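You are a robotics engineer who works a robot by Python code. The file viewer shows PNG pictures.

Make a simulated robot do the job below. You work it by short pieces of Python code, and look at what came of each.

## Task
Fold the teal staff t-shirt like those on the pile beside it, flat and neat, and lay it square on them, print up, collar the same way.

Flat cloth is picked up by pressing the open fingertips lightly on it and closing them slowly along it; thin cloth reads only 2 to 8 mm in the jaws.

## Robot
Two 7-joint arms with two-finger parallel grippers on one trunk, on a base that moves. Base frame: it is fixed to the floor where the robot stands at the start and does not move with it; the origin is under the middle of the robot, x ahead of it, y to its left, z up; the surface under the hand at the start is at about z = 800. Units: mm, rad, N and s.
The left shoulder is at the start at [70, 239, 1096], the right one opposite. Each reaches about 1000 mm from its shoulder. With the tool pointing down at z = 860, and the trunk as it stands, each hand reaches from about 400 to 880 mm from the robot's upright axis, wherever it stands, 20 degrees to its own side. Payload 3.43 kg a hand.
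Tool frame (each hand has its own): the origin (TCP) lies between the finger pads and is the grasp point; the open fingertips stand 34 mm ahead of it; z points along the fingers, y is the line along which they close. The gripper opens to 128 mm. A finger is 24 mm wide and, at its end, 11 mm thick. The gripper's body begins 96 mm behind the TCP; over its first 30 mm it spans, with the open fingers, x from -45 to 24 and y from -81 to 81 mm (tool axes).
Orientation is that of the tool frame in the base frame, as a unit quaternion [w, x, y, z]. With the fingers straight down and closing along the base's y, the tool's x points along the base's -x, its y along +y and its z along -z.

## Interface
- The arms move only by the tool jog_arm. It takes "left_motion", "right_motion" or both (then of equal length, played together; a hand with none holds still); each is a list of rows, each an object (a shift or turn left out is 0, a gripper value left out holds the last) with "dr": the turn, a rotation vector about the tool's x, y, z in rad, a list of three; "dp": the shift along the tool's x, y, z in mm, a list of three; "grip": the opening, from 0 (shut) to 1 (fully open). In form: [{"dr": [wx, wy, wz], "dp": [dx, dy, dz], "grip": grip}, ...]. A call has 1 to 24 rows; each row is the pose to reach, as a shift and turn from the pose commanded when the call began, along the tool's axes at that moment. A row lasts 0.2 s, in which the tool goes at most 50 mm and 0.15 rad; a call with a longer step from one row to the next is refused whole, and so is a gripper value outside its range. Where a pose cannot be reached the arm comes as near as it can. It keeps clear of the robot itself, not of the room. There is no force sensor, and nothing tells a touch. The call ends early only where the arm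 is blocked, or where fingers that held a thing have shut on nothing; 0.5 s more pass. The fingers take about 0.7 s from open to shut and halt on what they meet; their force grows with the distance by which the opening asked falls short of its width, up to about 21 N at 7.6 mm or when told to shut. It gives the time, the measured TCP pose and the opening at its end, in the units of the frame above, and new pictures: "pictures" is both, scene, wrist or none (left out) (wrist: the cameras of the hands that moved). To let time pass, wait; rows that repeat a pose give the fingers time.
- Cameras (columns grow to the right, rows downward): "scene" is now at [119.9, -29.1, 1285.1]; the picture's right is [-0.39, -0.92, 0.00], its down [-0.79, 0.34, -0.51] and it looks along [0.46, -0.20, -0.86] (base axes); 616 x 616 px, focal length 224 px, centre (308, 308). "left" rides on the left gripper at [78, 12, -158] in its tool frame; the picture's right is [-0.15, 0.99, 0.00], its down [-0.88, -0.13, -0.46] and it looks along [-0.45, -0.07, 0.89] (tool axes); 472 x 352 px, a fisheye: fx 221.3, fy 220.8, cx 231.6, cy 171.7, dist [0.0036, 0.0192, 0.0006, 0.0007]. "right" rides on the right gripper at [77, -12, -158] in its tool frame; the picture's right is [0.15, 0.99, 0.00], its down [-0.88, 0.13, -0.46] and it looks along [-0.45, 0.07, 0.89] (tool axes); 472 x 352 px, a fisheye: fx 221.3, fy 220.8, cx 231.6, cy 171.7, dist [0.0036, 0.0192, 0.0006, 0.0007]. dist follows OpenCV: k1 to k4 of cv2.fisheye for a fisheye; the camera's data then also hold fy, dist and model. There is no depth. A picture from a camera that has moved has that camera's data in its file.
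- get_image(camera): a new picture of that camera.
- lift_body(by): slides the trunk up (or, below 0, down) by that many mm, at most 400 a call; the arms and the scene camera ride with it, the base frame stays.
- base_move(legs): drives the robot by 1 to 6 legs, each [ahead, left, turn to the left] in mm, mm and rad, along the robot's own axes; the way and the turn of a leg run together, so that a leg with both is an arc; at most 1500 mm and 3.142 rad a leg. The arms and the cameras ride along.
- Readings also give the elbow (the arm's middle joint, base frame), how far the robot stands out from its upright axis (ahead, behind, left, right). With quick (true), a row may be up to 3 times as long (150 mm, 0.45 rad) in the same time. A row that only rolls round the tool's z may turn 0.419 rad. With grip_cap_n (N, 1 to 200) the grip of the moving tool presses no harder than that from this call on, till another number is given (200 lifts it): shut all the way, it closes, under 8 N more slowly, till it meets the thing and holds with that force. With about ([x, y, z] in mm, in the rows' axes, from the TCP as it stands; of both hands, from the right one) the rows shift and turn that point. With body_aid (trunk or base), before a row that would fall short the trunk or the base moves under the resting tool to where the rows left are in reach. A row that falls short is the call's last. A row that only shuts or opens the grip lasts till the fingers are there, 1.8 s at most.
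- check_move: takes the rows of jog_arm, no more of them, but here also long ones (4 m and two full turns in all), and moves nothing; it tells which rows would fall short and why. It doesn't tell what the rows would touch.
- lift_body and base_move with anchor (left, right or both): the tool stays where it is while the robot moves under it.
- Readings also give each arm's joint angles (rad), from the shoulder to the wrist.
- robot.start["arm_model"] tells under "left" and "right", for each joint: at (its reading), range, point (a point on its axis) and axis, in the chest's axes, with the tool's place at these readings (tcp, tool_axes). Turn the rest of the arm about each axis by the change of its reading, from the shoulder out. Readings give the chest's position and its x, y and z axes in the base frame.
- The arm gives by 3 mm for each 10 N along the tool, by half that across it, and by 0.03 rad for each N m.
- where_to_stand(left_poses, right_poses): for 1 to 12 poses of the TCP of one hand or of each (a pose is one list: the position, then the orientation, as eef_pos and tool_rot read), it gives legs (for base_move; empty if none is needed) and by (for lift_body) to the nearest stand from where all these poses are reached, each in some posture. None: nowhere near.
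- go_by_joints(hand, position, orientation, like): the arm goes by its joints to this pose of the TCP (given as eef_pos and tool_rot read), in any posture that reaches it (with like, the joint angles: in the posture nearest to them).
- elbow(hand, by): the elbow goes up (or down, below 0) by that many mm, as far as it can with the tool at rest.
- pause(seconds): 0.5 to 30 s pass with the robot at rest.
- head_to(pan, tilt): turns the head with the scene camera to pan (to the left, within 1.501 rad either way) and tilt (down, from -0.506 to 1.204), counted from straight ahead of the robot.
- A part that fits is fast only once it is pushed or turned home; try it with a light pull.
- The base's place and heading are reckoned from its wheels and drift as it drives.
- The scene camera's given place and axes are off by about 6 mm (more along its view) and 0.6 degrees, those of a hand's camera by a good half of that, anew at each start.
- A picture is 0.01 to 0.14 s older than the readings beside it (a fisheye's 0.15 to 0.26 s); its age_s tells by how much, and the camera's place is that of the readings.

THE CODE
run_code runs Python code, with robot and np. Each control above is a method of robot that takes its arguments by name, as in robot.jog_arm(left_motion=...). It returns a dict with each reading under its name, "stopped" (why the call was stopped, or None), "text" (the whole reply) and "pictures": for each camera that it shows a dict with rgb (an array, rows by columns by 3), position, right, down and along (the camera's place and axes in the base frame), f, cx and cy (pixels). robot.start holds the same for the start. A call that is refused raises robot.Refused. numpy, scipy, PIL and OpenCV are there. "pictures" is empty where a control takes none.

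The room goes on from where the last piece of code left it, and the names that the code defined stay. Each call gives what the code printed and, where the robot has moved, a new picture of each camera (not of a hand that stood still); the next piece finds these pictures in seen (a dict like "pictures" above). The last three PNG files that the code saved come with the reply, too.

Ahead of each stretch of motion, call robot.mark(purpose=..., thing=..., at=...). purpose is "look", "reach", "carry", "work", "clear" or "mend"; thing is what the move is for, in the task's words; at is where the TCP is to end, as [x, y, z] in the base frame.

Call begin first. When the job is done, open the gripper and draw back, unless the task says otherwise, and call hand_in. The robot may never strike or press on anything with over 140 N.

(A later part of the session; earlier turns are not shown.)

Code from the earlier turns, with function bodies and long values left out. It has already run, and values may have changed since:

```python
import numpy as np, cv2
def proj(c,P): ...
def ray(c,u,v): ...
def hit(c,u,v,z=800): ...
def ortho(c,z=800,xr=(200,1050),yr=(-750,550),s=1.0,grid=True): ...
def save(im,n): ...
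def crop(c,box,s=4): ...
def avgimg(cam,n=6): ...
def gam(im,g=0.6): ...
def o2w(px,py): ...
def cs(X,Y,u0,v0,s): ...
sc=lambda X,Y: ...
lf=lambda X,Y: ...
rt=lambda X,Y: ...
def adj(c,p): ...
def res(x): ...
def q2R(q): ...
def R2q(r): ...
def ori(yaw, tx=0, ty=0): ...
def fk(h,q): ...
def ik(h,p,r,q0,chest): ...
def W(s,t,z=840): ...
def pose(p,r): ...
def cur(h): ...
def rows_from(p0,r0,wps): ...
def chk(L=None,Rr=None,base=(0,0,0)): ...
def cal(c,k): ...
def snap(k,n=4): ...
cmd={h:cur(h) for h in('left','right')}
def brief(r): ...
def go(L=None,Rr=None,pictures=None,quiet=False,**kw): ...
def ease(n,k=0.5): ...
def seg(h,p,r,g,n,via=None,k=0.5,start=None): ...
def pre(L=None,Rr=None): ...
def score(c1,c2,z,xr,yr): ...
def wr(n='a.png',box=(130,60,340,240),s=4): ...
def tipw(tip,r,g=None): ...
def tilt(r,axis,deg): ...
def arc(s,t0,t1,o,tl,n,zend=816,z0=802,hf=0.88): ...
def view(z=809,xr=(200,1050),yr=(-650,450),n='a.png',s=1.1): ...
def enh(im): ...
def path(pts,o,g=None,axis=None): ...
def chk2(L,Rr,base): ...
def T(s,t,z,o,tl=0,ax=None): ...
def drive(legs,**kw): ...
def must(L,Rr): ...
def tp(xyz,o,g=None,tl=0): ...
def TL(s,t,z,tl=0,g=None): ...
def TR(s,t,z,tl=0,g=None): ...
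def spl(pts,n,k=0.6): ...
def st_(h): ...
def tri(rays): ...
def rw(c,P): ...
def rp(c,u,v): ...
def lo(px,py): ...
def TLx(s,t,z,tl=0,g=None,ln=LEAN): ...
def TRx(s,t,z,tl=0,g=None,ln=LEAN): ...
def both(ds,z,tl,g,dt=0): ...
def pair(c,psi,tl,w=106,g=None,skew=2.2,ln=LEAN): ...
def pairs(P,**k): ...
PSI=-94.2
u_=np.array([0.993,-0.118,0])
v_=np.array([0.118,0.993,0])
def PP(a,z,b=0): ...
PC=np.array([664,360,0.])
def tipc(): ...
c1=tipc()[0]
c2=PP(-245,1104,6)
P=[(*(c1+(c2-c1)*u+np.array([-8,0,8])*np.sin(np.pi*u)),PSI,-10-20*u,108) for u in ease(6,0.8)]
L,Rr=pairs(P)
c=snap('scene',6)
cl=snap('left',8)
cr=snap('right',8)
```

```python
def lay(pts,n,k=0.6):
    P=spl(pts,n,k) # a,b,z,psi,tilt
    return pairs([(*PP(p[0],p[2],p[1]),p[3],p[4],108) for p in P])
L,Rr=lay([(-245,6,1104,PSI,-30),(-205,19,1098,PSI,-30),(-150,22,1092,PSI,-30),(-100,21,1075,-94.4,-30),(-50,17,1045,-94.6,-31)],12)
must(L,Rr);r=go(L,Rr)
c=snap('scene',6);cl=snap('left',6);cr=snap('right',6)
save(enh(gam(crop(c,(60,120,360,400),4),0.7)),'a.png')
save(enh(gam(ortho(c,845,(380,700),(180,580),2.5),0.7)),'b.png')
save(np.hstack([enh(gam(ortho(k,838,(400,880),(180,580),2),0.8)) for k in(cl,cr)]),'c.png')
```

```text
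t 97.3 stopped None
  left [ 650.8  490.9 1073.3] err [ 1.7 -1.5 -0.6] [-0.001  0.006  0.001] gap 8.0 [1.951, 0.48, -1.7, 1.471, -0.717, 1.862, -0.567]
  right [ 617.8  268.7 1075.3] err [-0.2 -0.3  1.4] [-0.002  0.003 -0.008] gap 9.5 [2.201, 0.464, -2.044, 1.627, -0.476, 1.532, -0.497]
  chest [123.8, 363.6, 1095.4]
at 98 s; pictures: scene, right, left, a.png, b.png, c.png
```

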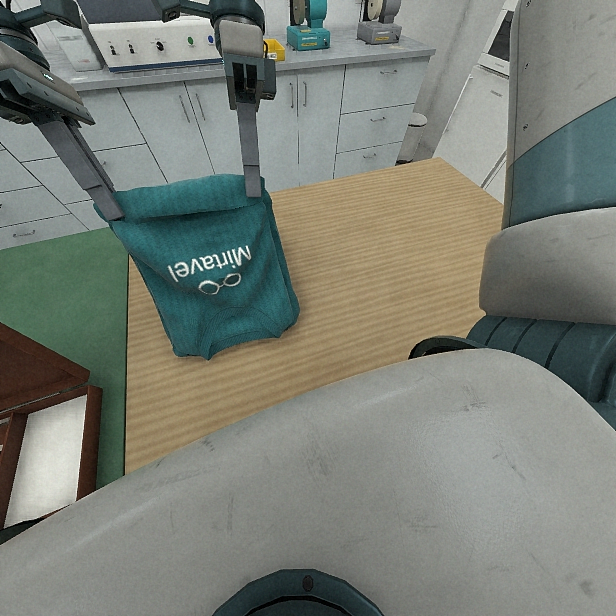

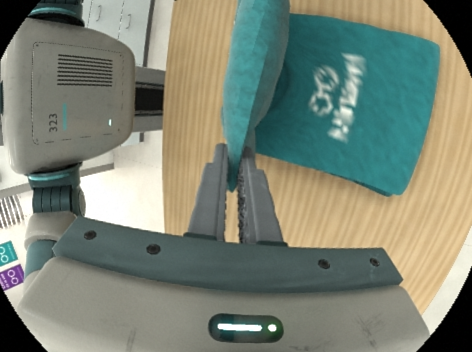

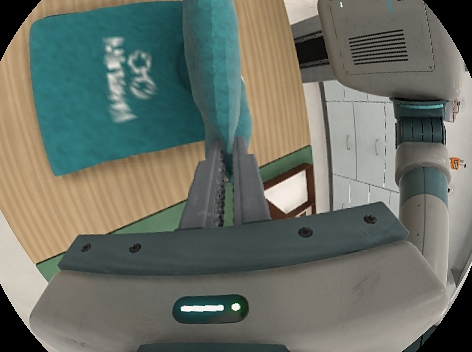

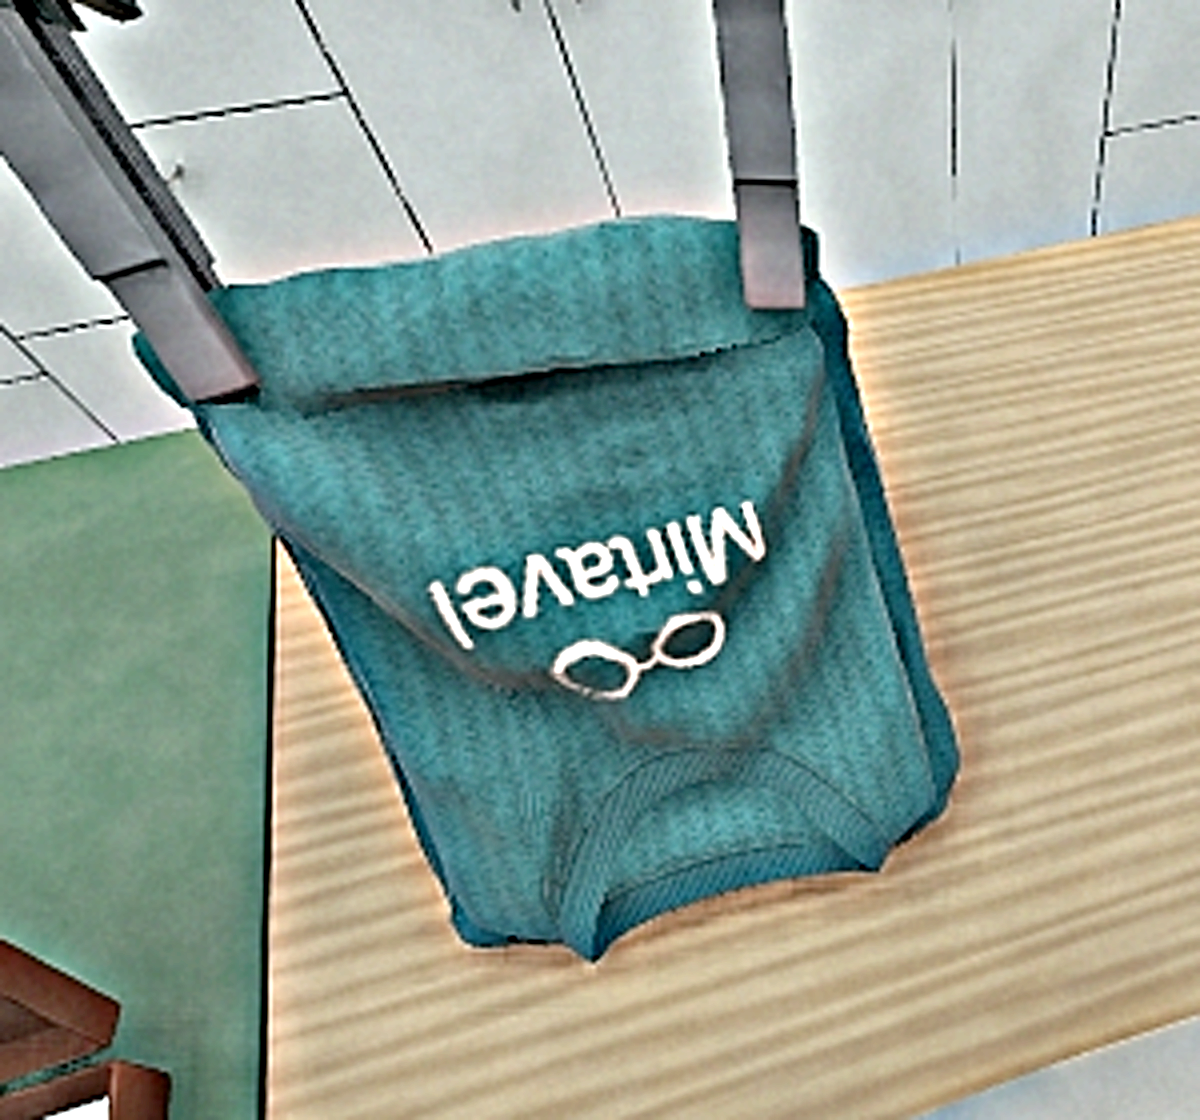

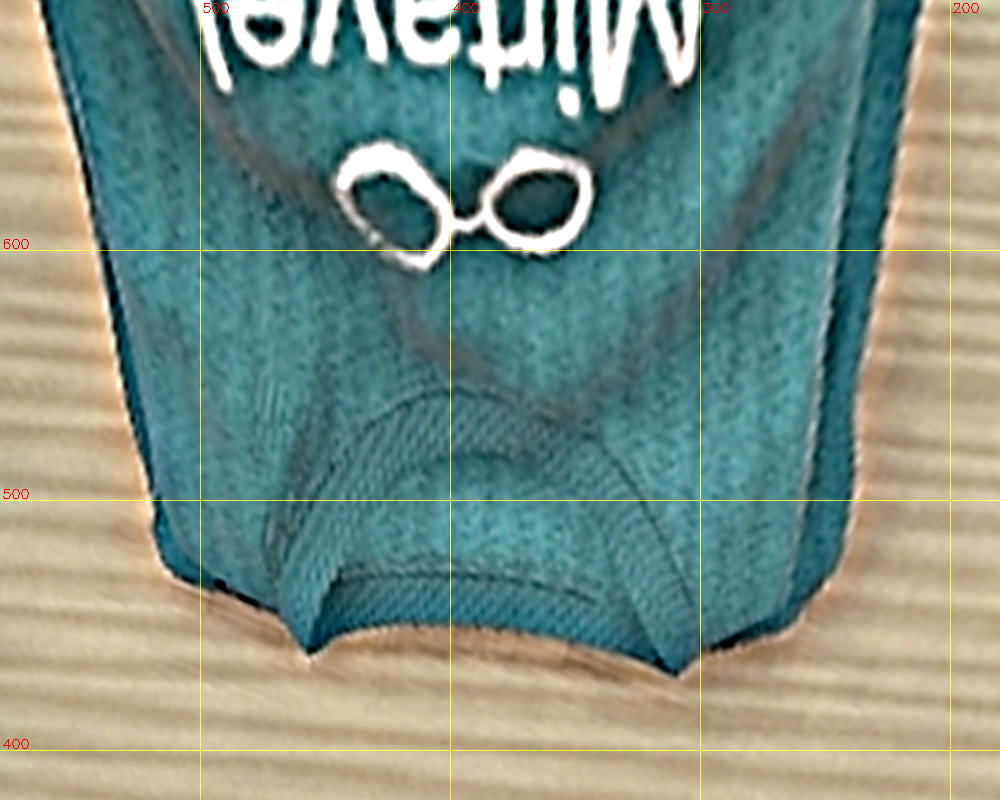

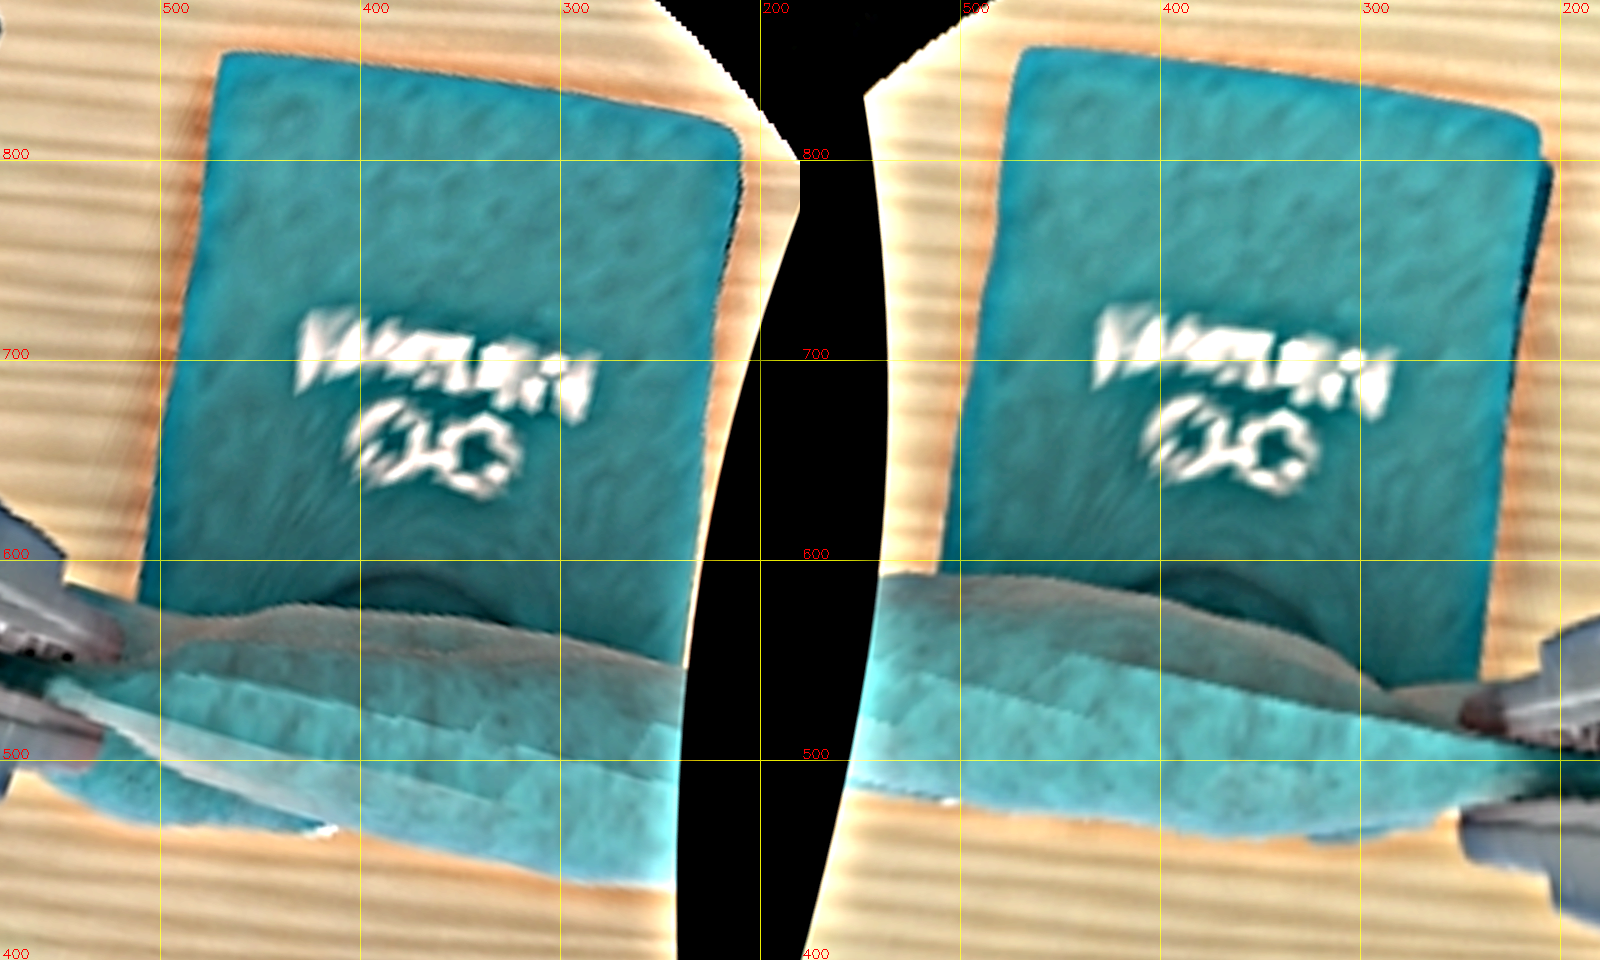

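```python
L,Rr=lay([(-50,17,1045,-94.6,-31),(-5,13,1026,-94.8,-32),(38,9,988,-95,-33),(72,5,945,-95.1,-34)],8)
must(L,Rr);r=go(L,Rr)
def pileview():
    global c,cl,cr
    c=snap('scene',6);cl=snap('left',6);cr=snap('right',6)
    save(enh(gam(crop(c,(100,170,340,380),5),0.7)),'a.png')
    im=enh(gam(ortho(c,850,(420,900),(160,560),2.2),0.7));save(outline(im,(420,900),(160,560),2.2),'b.png')
    save(np.hstack([outline(enh(gam(ortho(k,845,(420,900),(160,560),2),0.8)),(420,900),(160,560),2) for k in(cl,cr)]),'c.png')
PO=np.array([(853,471),(817,209),(512,243),(500,300),(483,315),(503,455),(520,465),(545,514)],float)
def outline(im,xr,yr,s):
    im=np.ascontiguousarray(im);pts=np.c_[(yr[1]-PO[:,1])*s,(xr[1]-PO[:,0])*s].astype(np.int32)
    cv2.polylines(im,[pts],True,(255,0,255),1);return im
pileview()
```

```text
t 100.5 stopped None
  left [773.2 462.5 971.9] err [ 1.9 -3.1 -1. ] [-0.002  0.006  0.006] gap 8.0 [1.766, 0.185, -1.827, 0.838, -0.846, 1.97, -0.955]
  right [739.1 244.7 974.1] err [0.9 2.2 1.2] [ 0.004  0.006 -0.005] gap 9.5 [1.929, 0.339, -2.094, 1.157, -0.569, 1.676, -0.756]
  chest [124.6, 363.4, 1095.8]
at 101 s; pictures: scene, right, left, a.png, b.png, c.png
```

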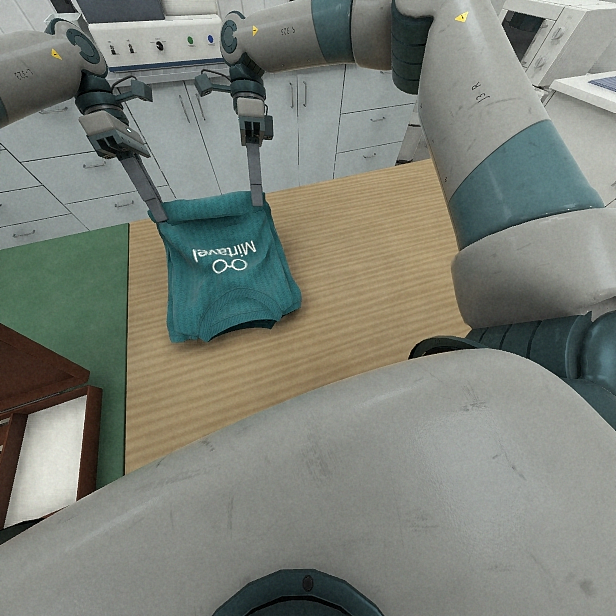

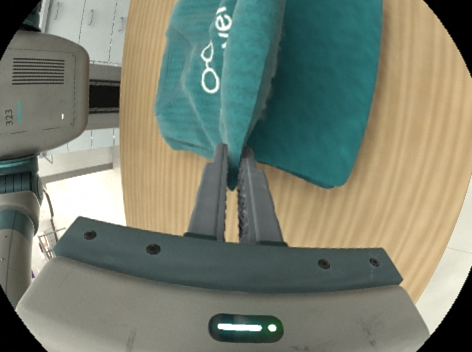

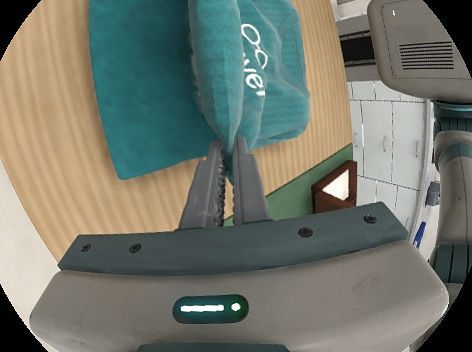

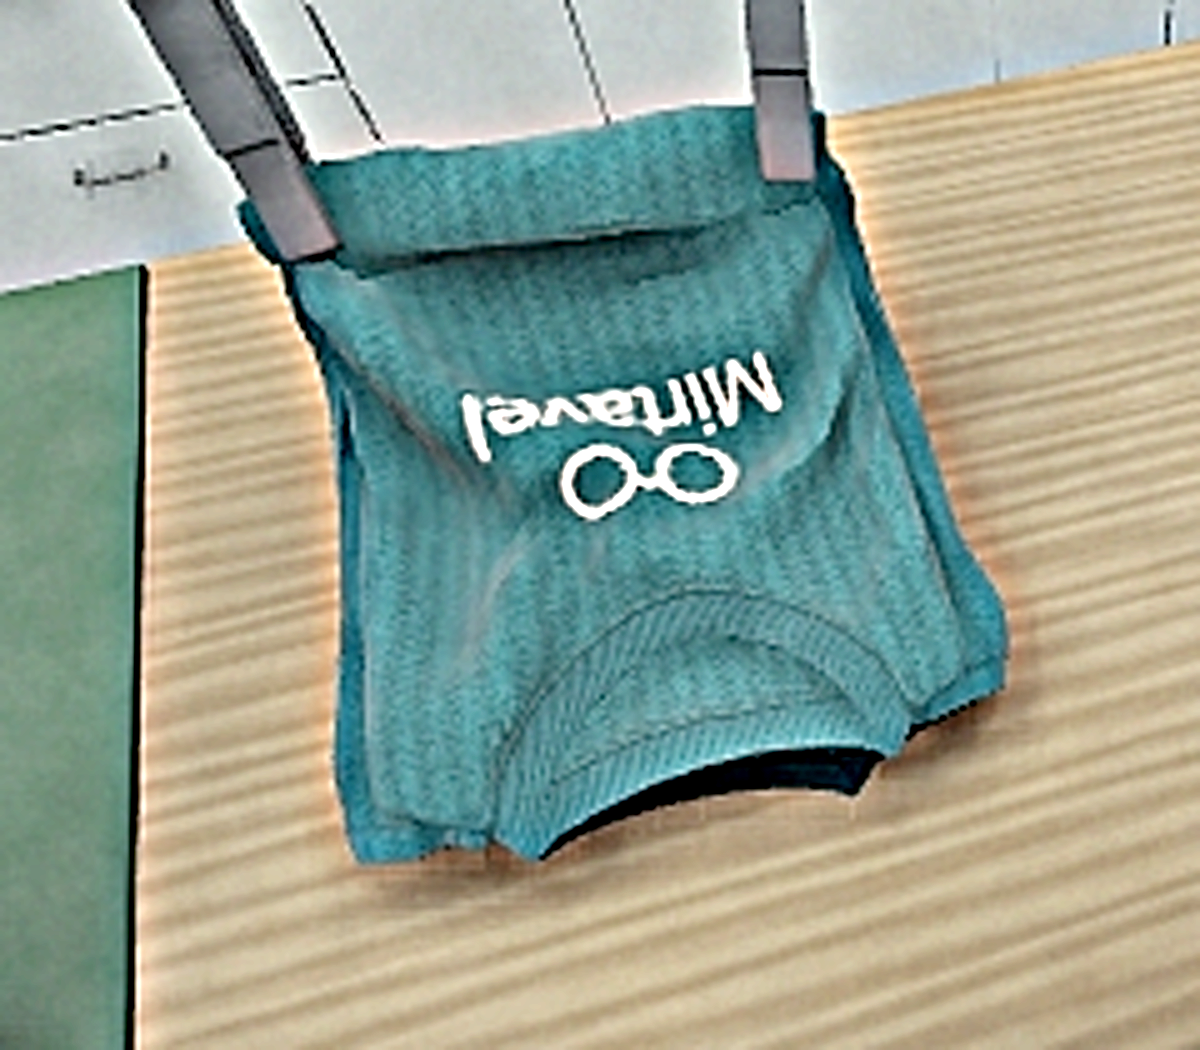

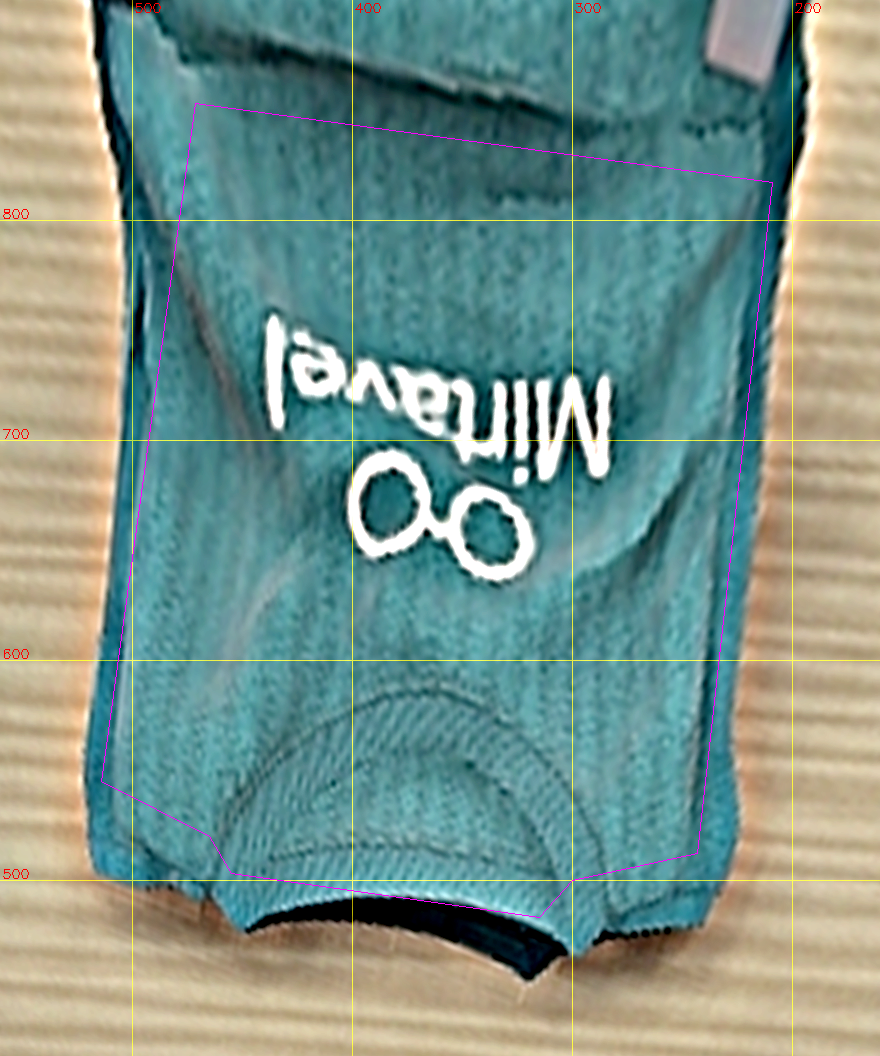

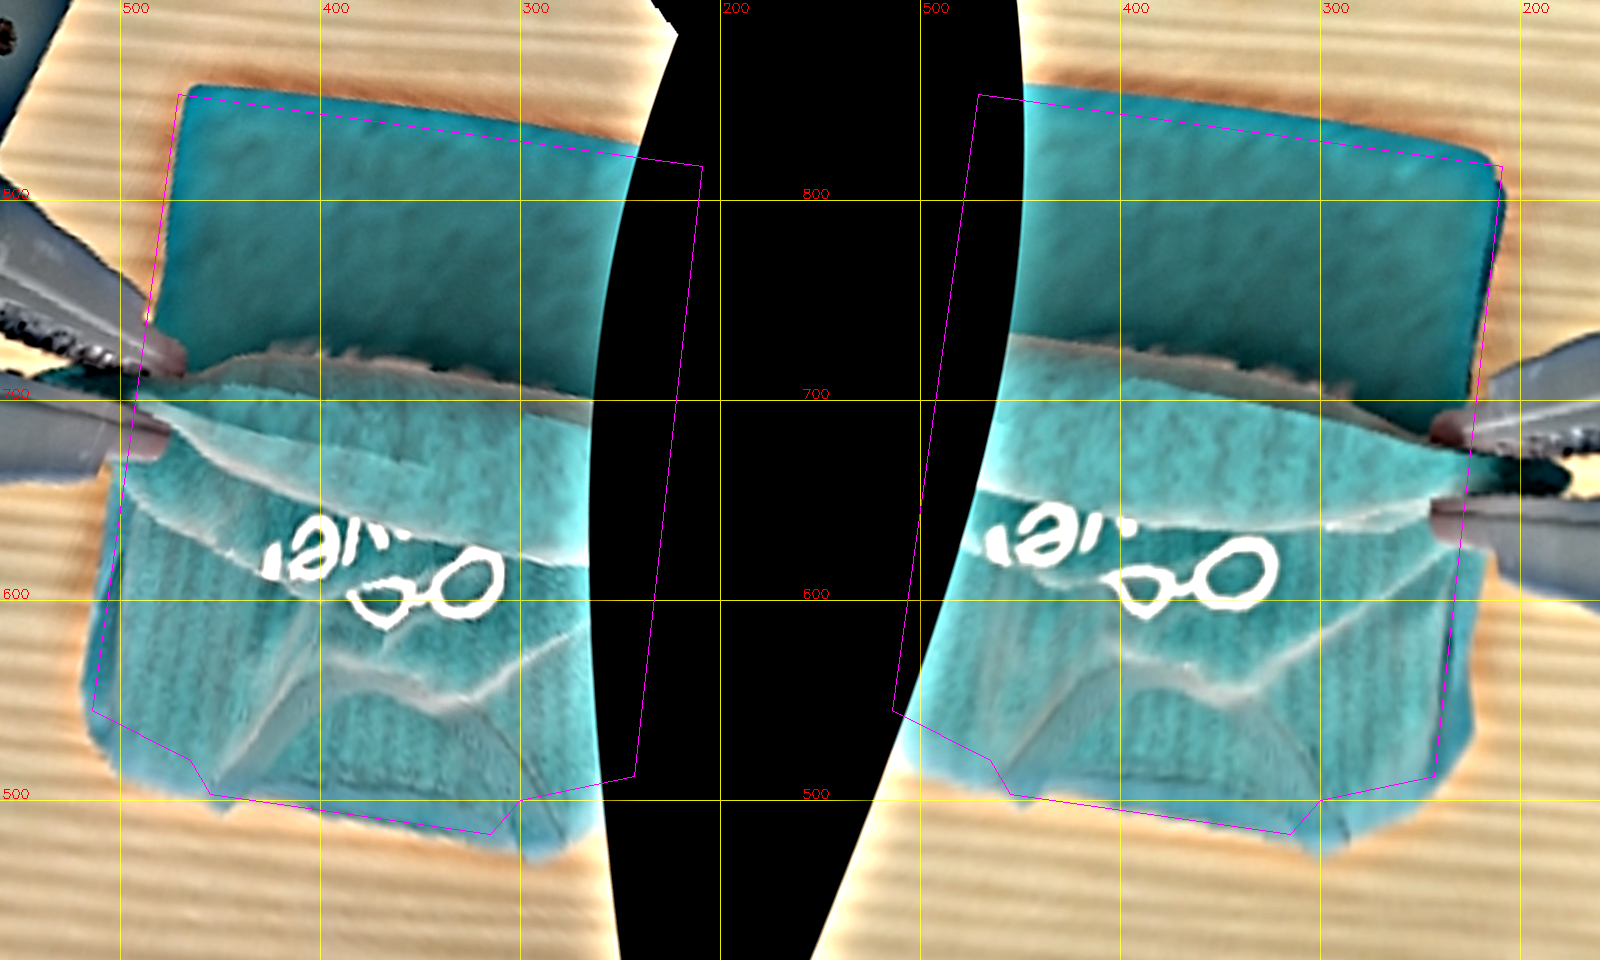

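```python
L,Rr=lay([(72,5,945,-95.1,-34),(101,6,913,-95.1,-35),(118,5,882,-95.1,-36),(123,3,858,-95.1,-37)],7,0.8)
must(L,Rr);r=go(L,Rr);pileview()
```

```text
Traceback (most recent call last):
  File "code51", line 3, in <module>
    must(L,Rr);r=go(L,Rr);pileview()
    ~~~~^^^^^^
  File "code24", line 3, in must
    t=pre(L,Rr);assert t.startswith('every row'),t
                       ~~~~~~~~~~~~^^^^^^^^^^^^^
AssertionError: left hand would fall short: row 4, 5, 6, 7 (row 4: joint 3, 6 at its end (1 is at the shoulder); short by 11.0 mm and 0.0 rad; no clear posture reaches the last pose from here; it does with the base 100.0 mm ahead and 0.0 to the left; it does with the tool turned by [-0.017, -0.524, 0.07] rad about the base axes; with body_aid the robot looks for a place from which the rows are in reach)
at 101 s; pictures: scene
```

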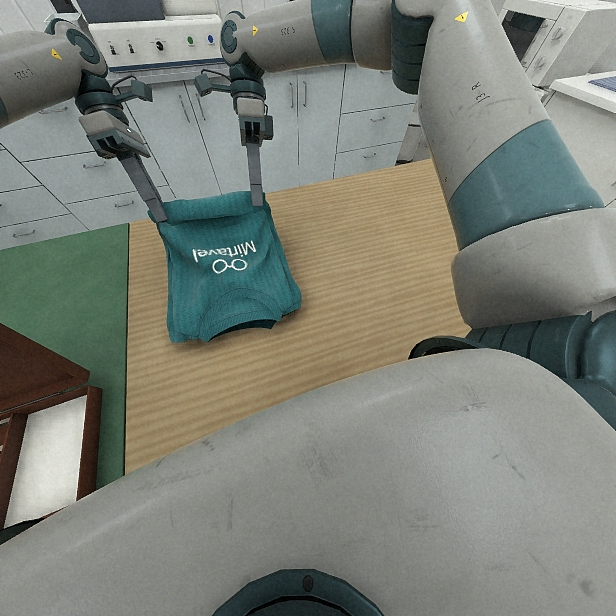

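```python
for tl in(-31,-28,-25,-22):
    L,Rr=lay([(72,5,945,-95.1,-34),(101,6,913,-95.1,(tl-30)/2),(118,5,882,-95.1,tl),(123,3,856,-95.1,tl)],7,0.8)
    t=pre(L,Rr);print(tl,t[:90])
    if t.startswith('every'):break
must(L,Rr);TLAY=tl;r=go(L,Rr);pileview()
```

```text
-31 every row is in reach
t 102.6 stopped None
  left [825.  453.3 884.6] err [ 4.8 -4.5 -0.3] [0.    0.006 0.004] gap 8.0 [1.607, -0.026, -1.874, 0.346, -0.988, 1.983, -1.257]
  right [788.1 238.1 886.8] err [0.9 3.4 1.9] [-0.     0.006 -0.01 ] gap 9.5 [1.777, 0.265, -2.121, 0.948, -0.656, 1.634, -0.899]
  chest [124.5, 363.3, 1096.1]
at 103 s; pictures: scene, right, left, a.png, b.png, c.png
```

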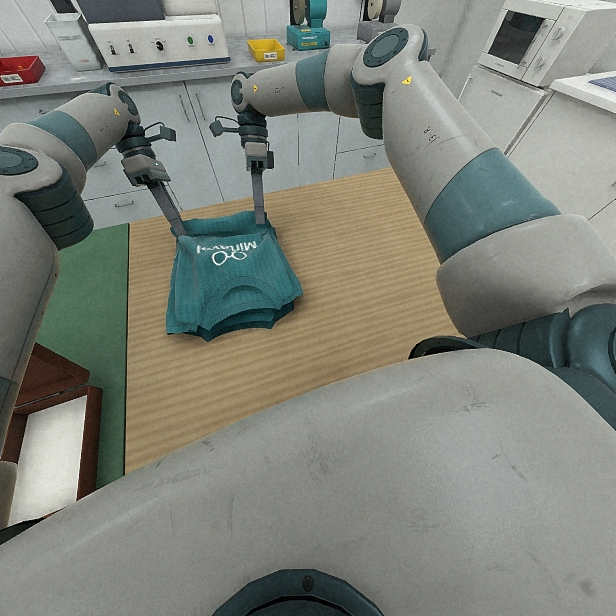

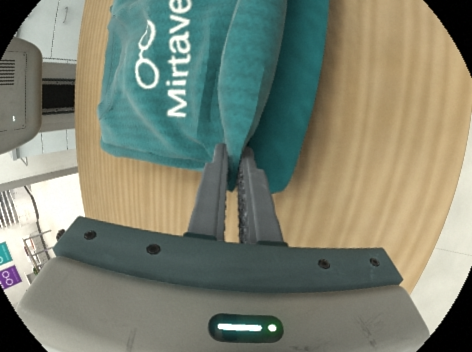

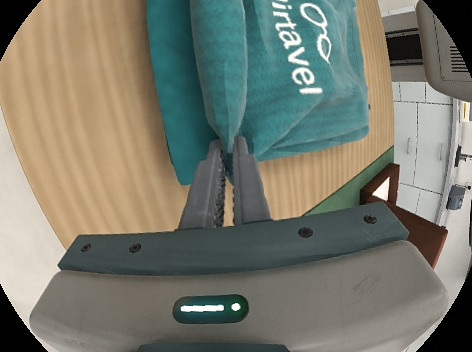

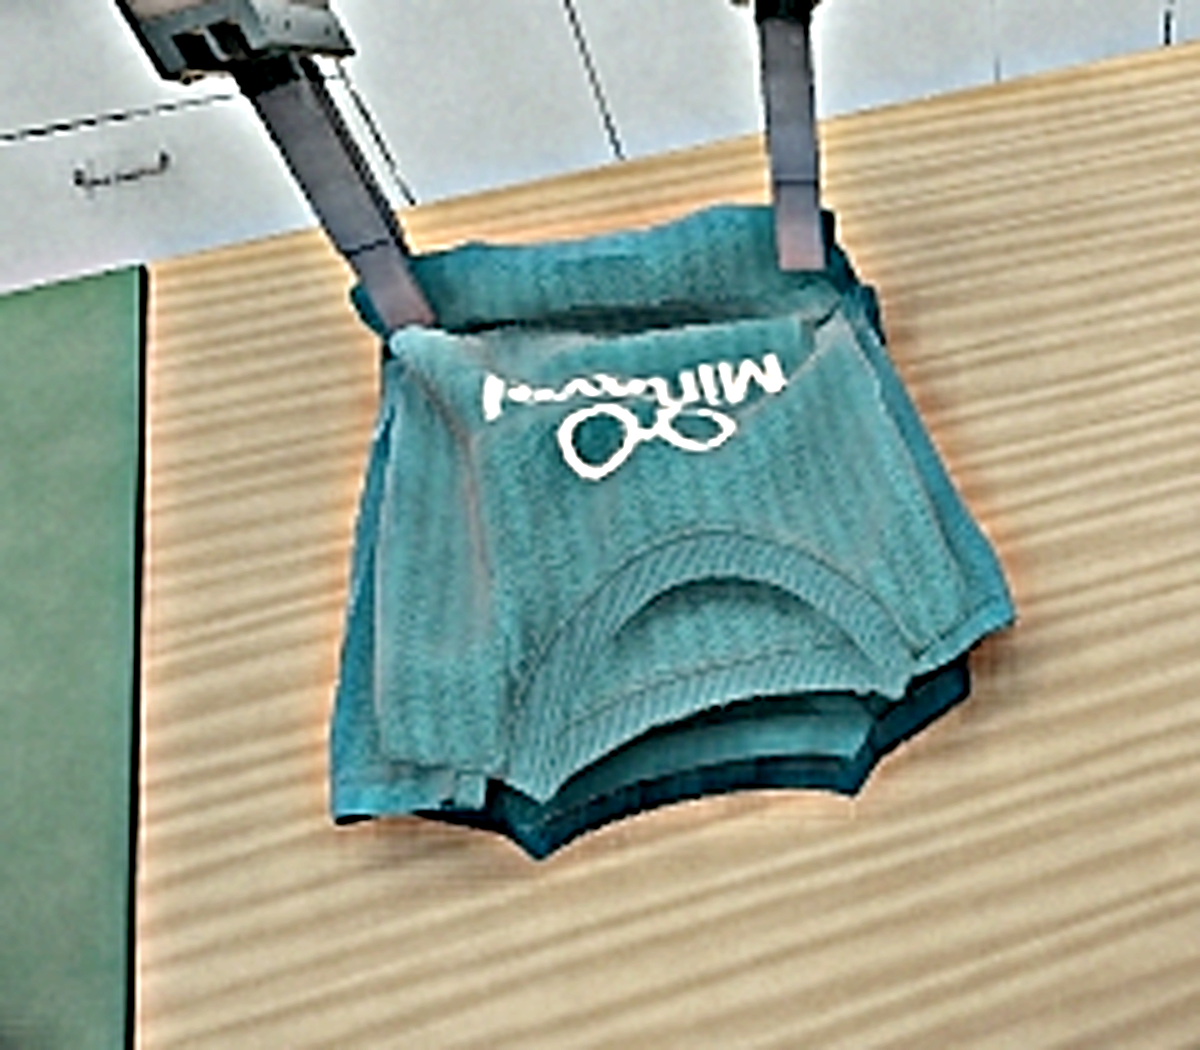

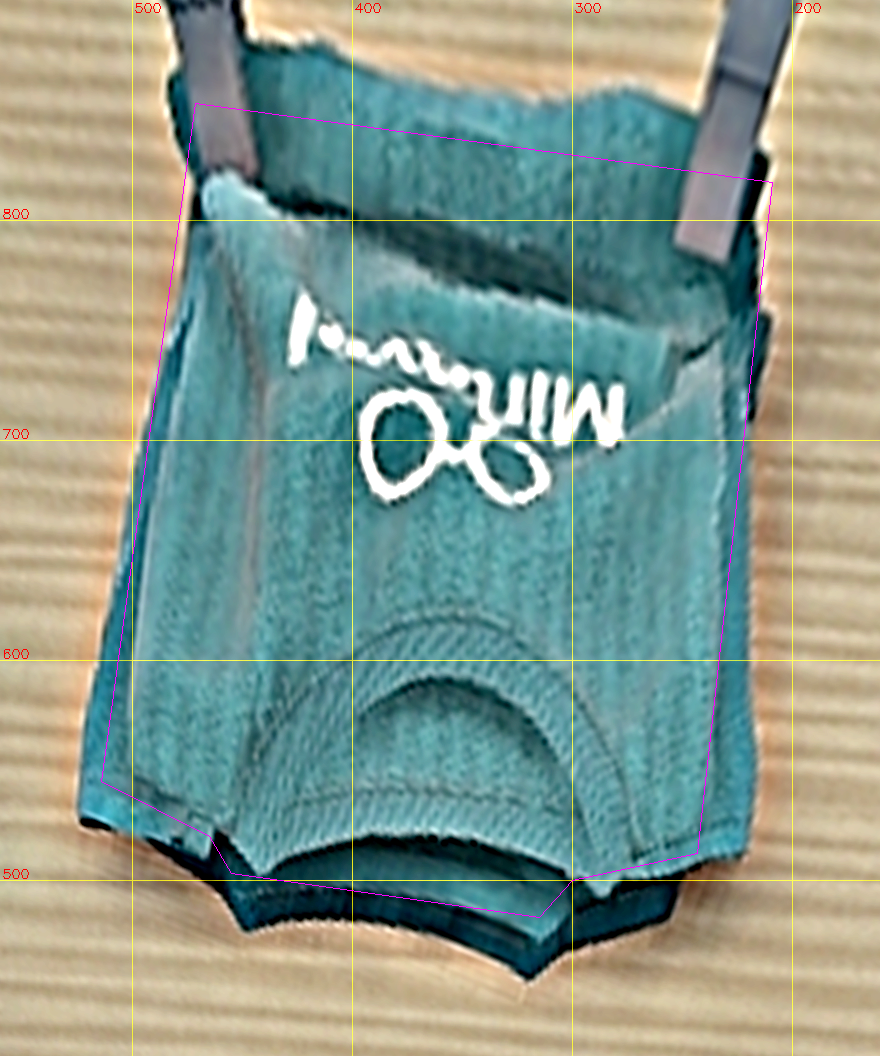

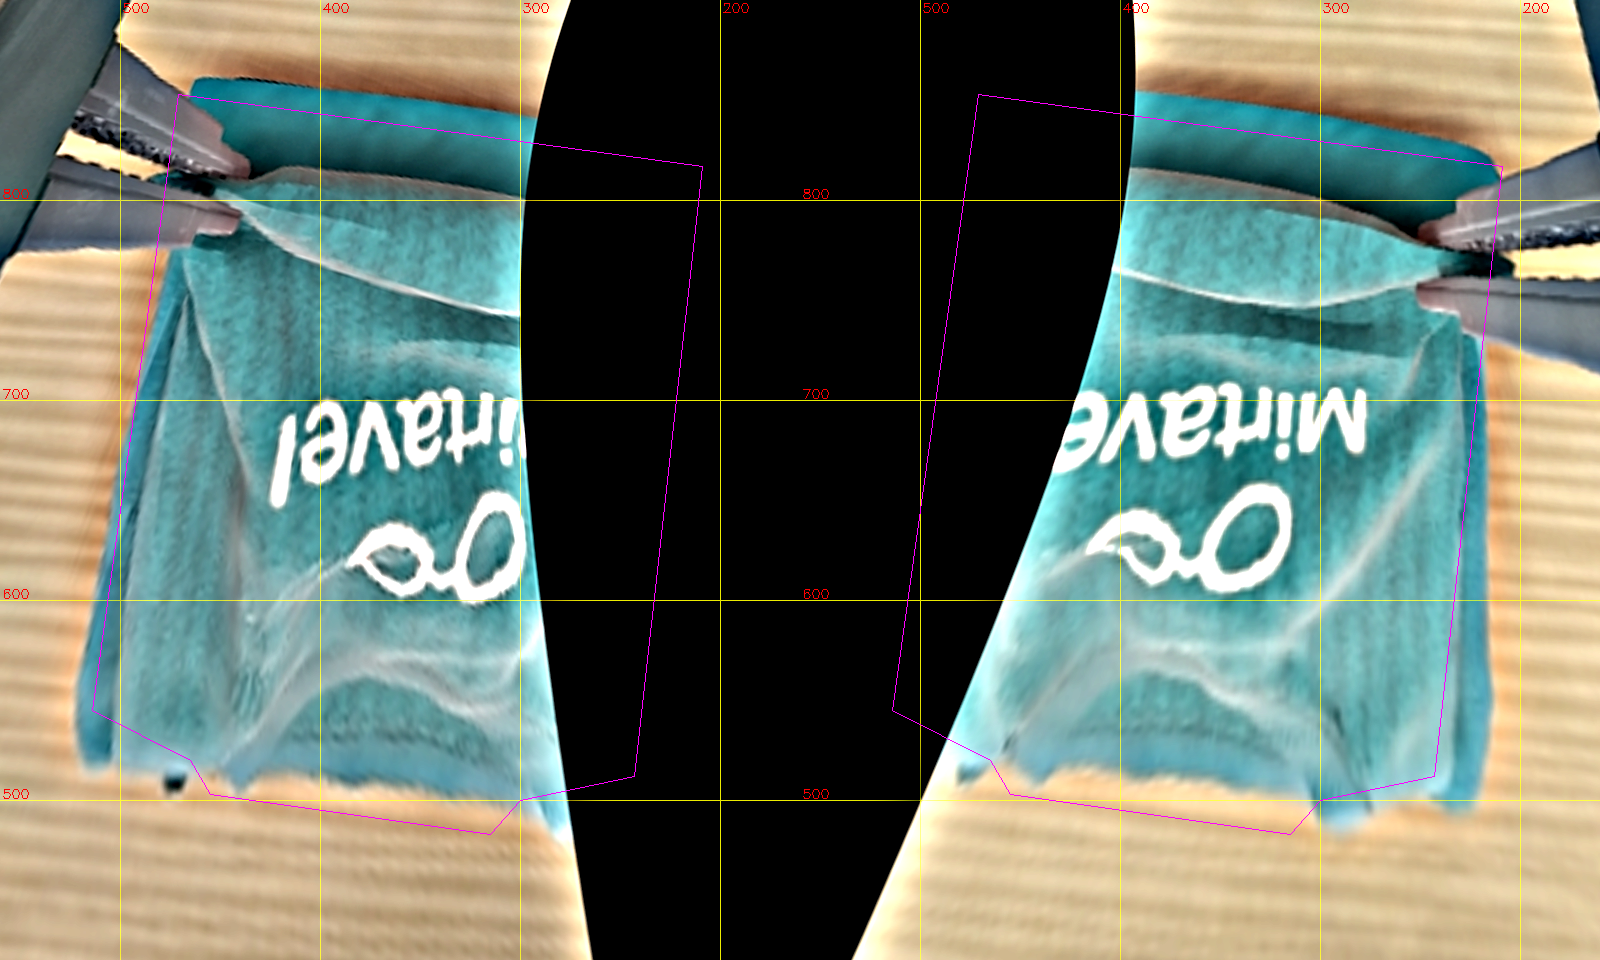

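```python
K=[(127,3,861,-26,22),(134,3,867,-20,40),(146,3,872,-12,52),(158,3,875,-5,56)]
LR=[pair(PP(a,z,b),-95.1,tl,108,g) for a,b,z,tl,g in K];L=[a for a,b in LR];Rr=[b for a,b in LR]
must(L,Rr)
robot.mark(purpose="clear",thing="teal staff t-shirt",at=[float(v) for v in L[-1][0]])
r=go(L,Rr);pileview()
```

```text
t 107.6 stopped None
  left [842.4 451.6 907.2] err [ 1.7 -3.9 -1.3] [0.001 0.009 0.003] gap 56.2 [1.785, 0.295, -1.873, 1.124, -1.114, 1.424, -0.937]
  right [809.6 235.4 909.7] err [2.  3.  1.2] [ 0.002  0.008 -0.006] gap 56.2 [1.979, 0.377, -2.185, 1.365, -0.913, 1.18, -0.717]
  chest [124.6, 363.4, 1095.8]
at 108 s; pictures: scene, right, left, a.png, b.png, c.png
```

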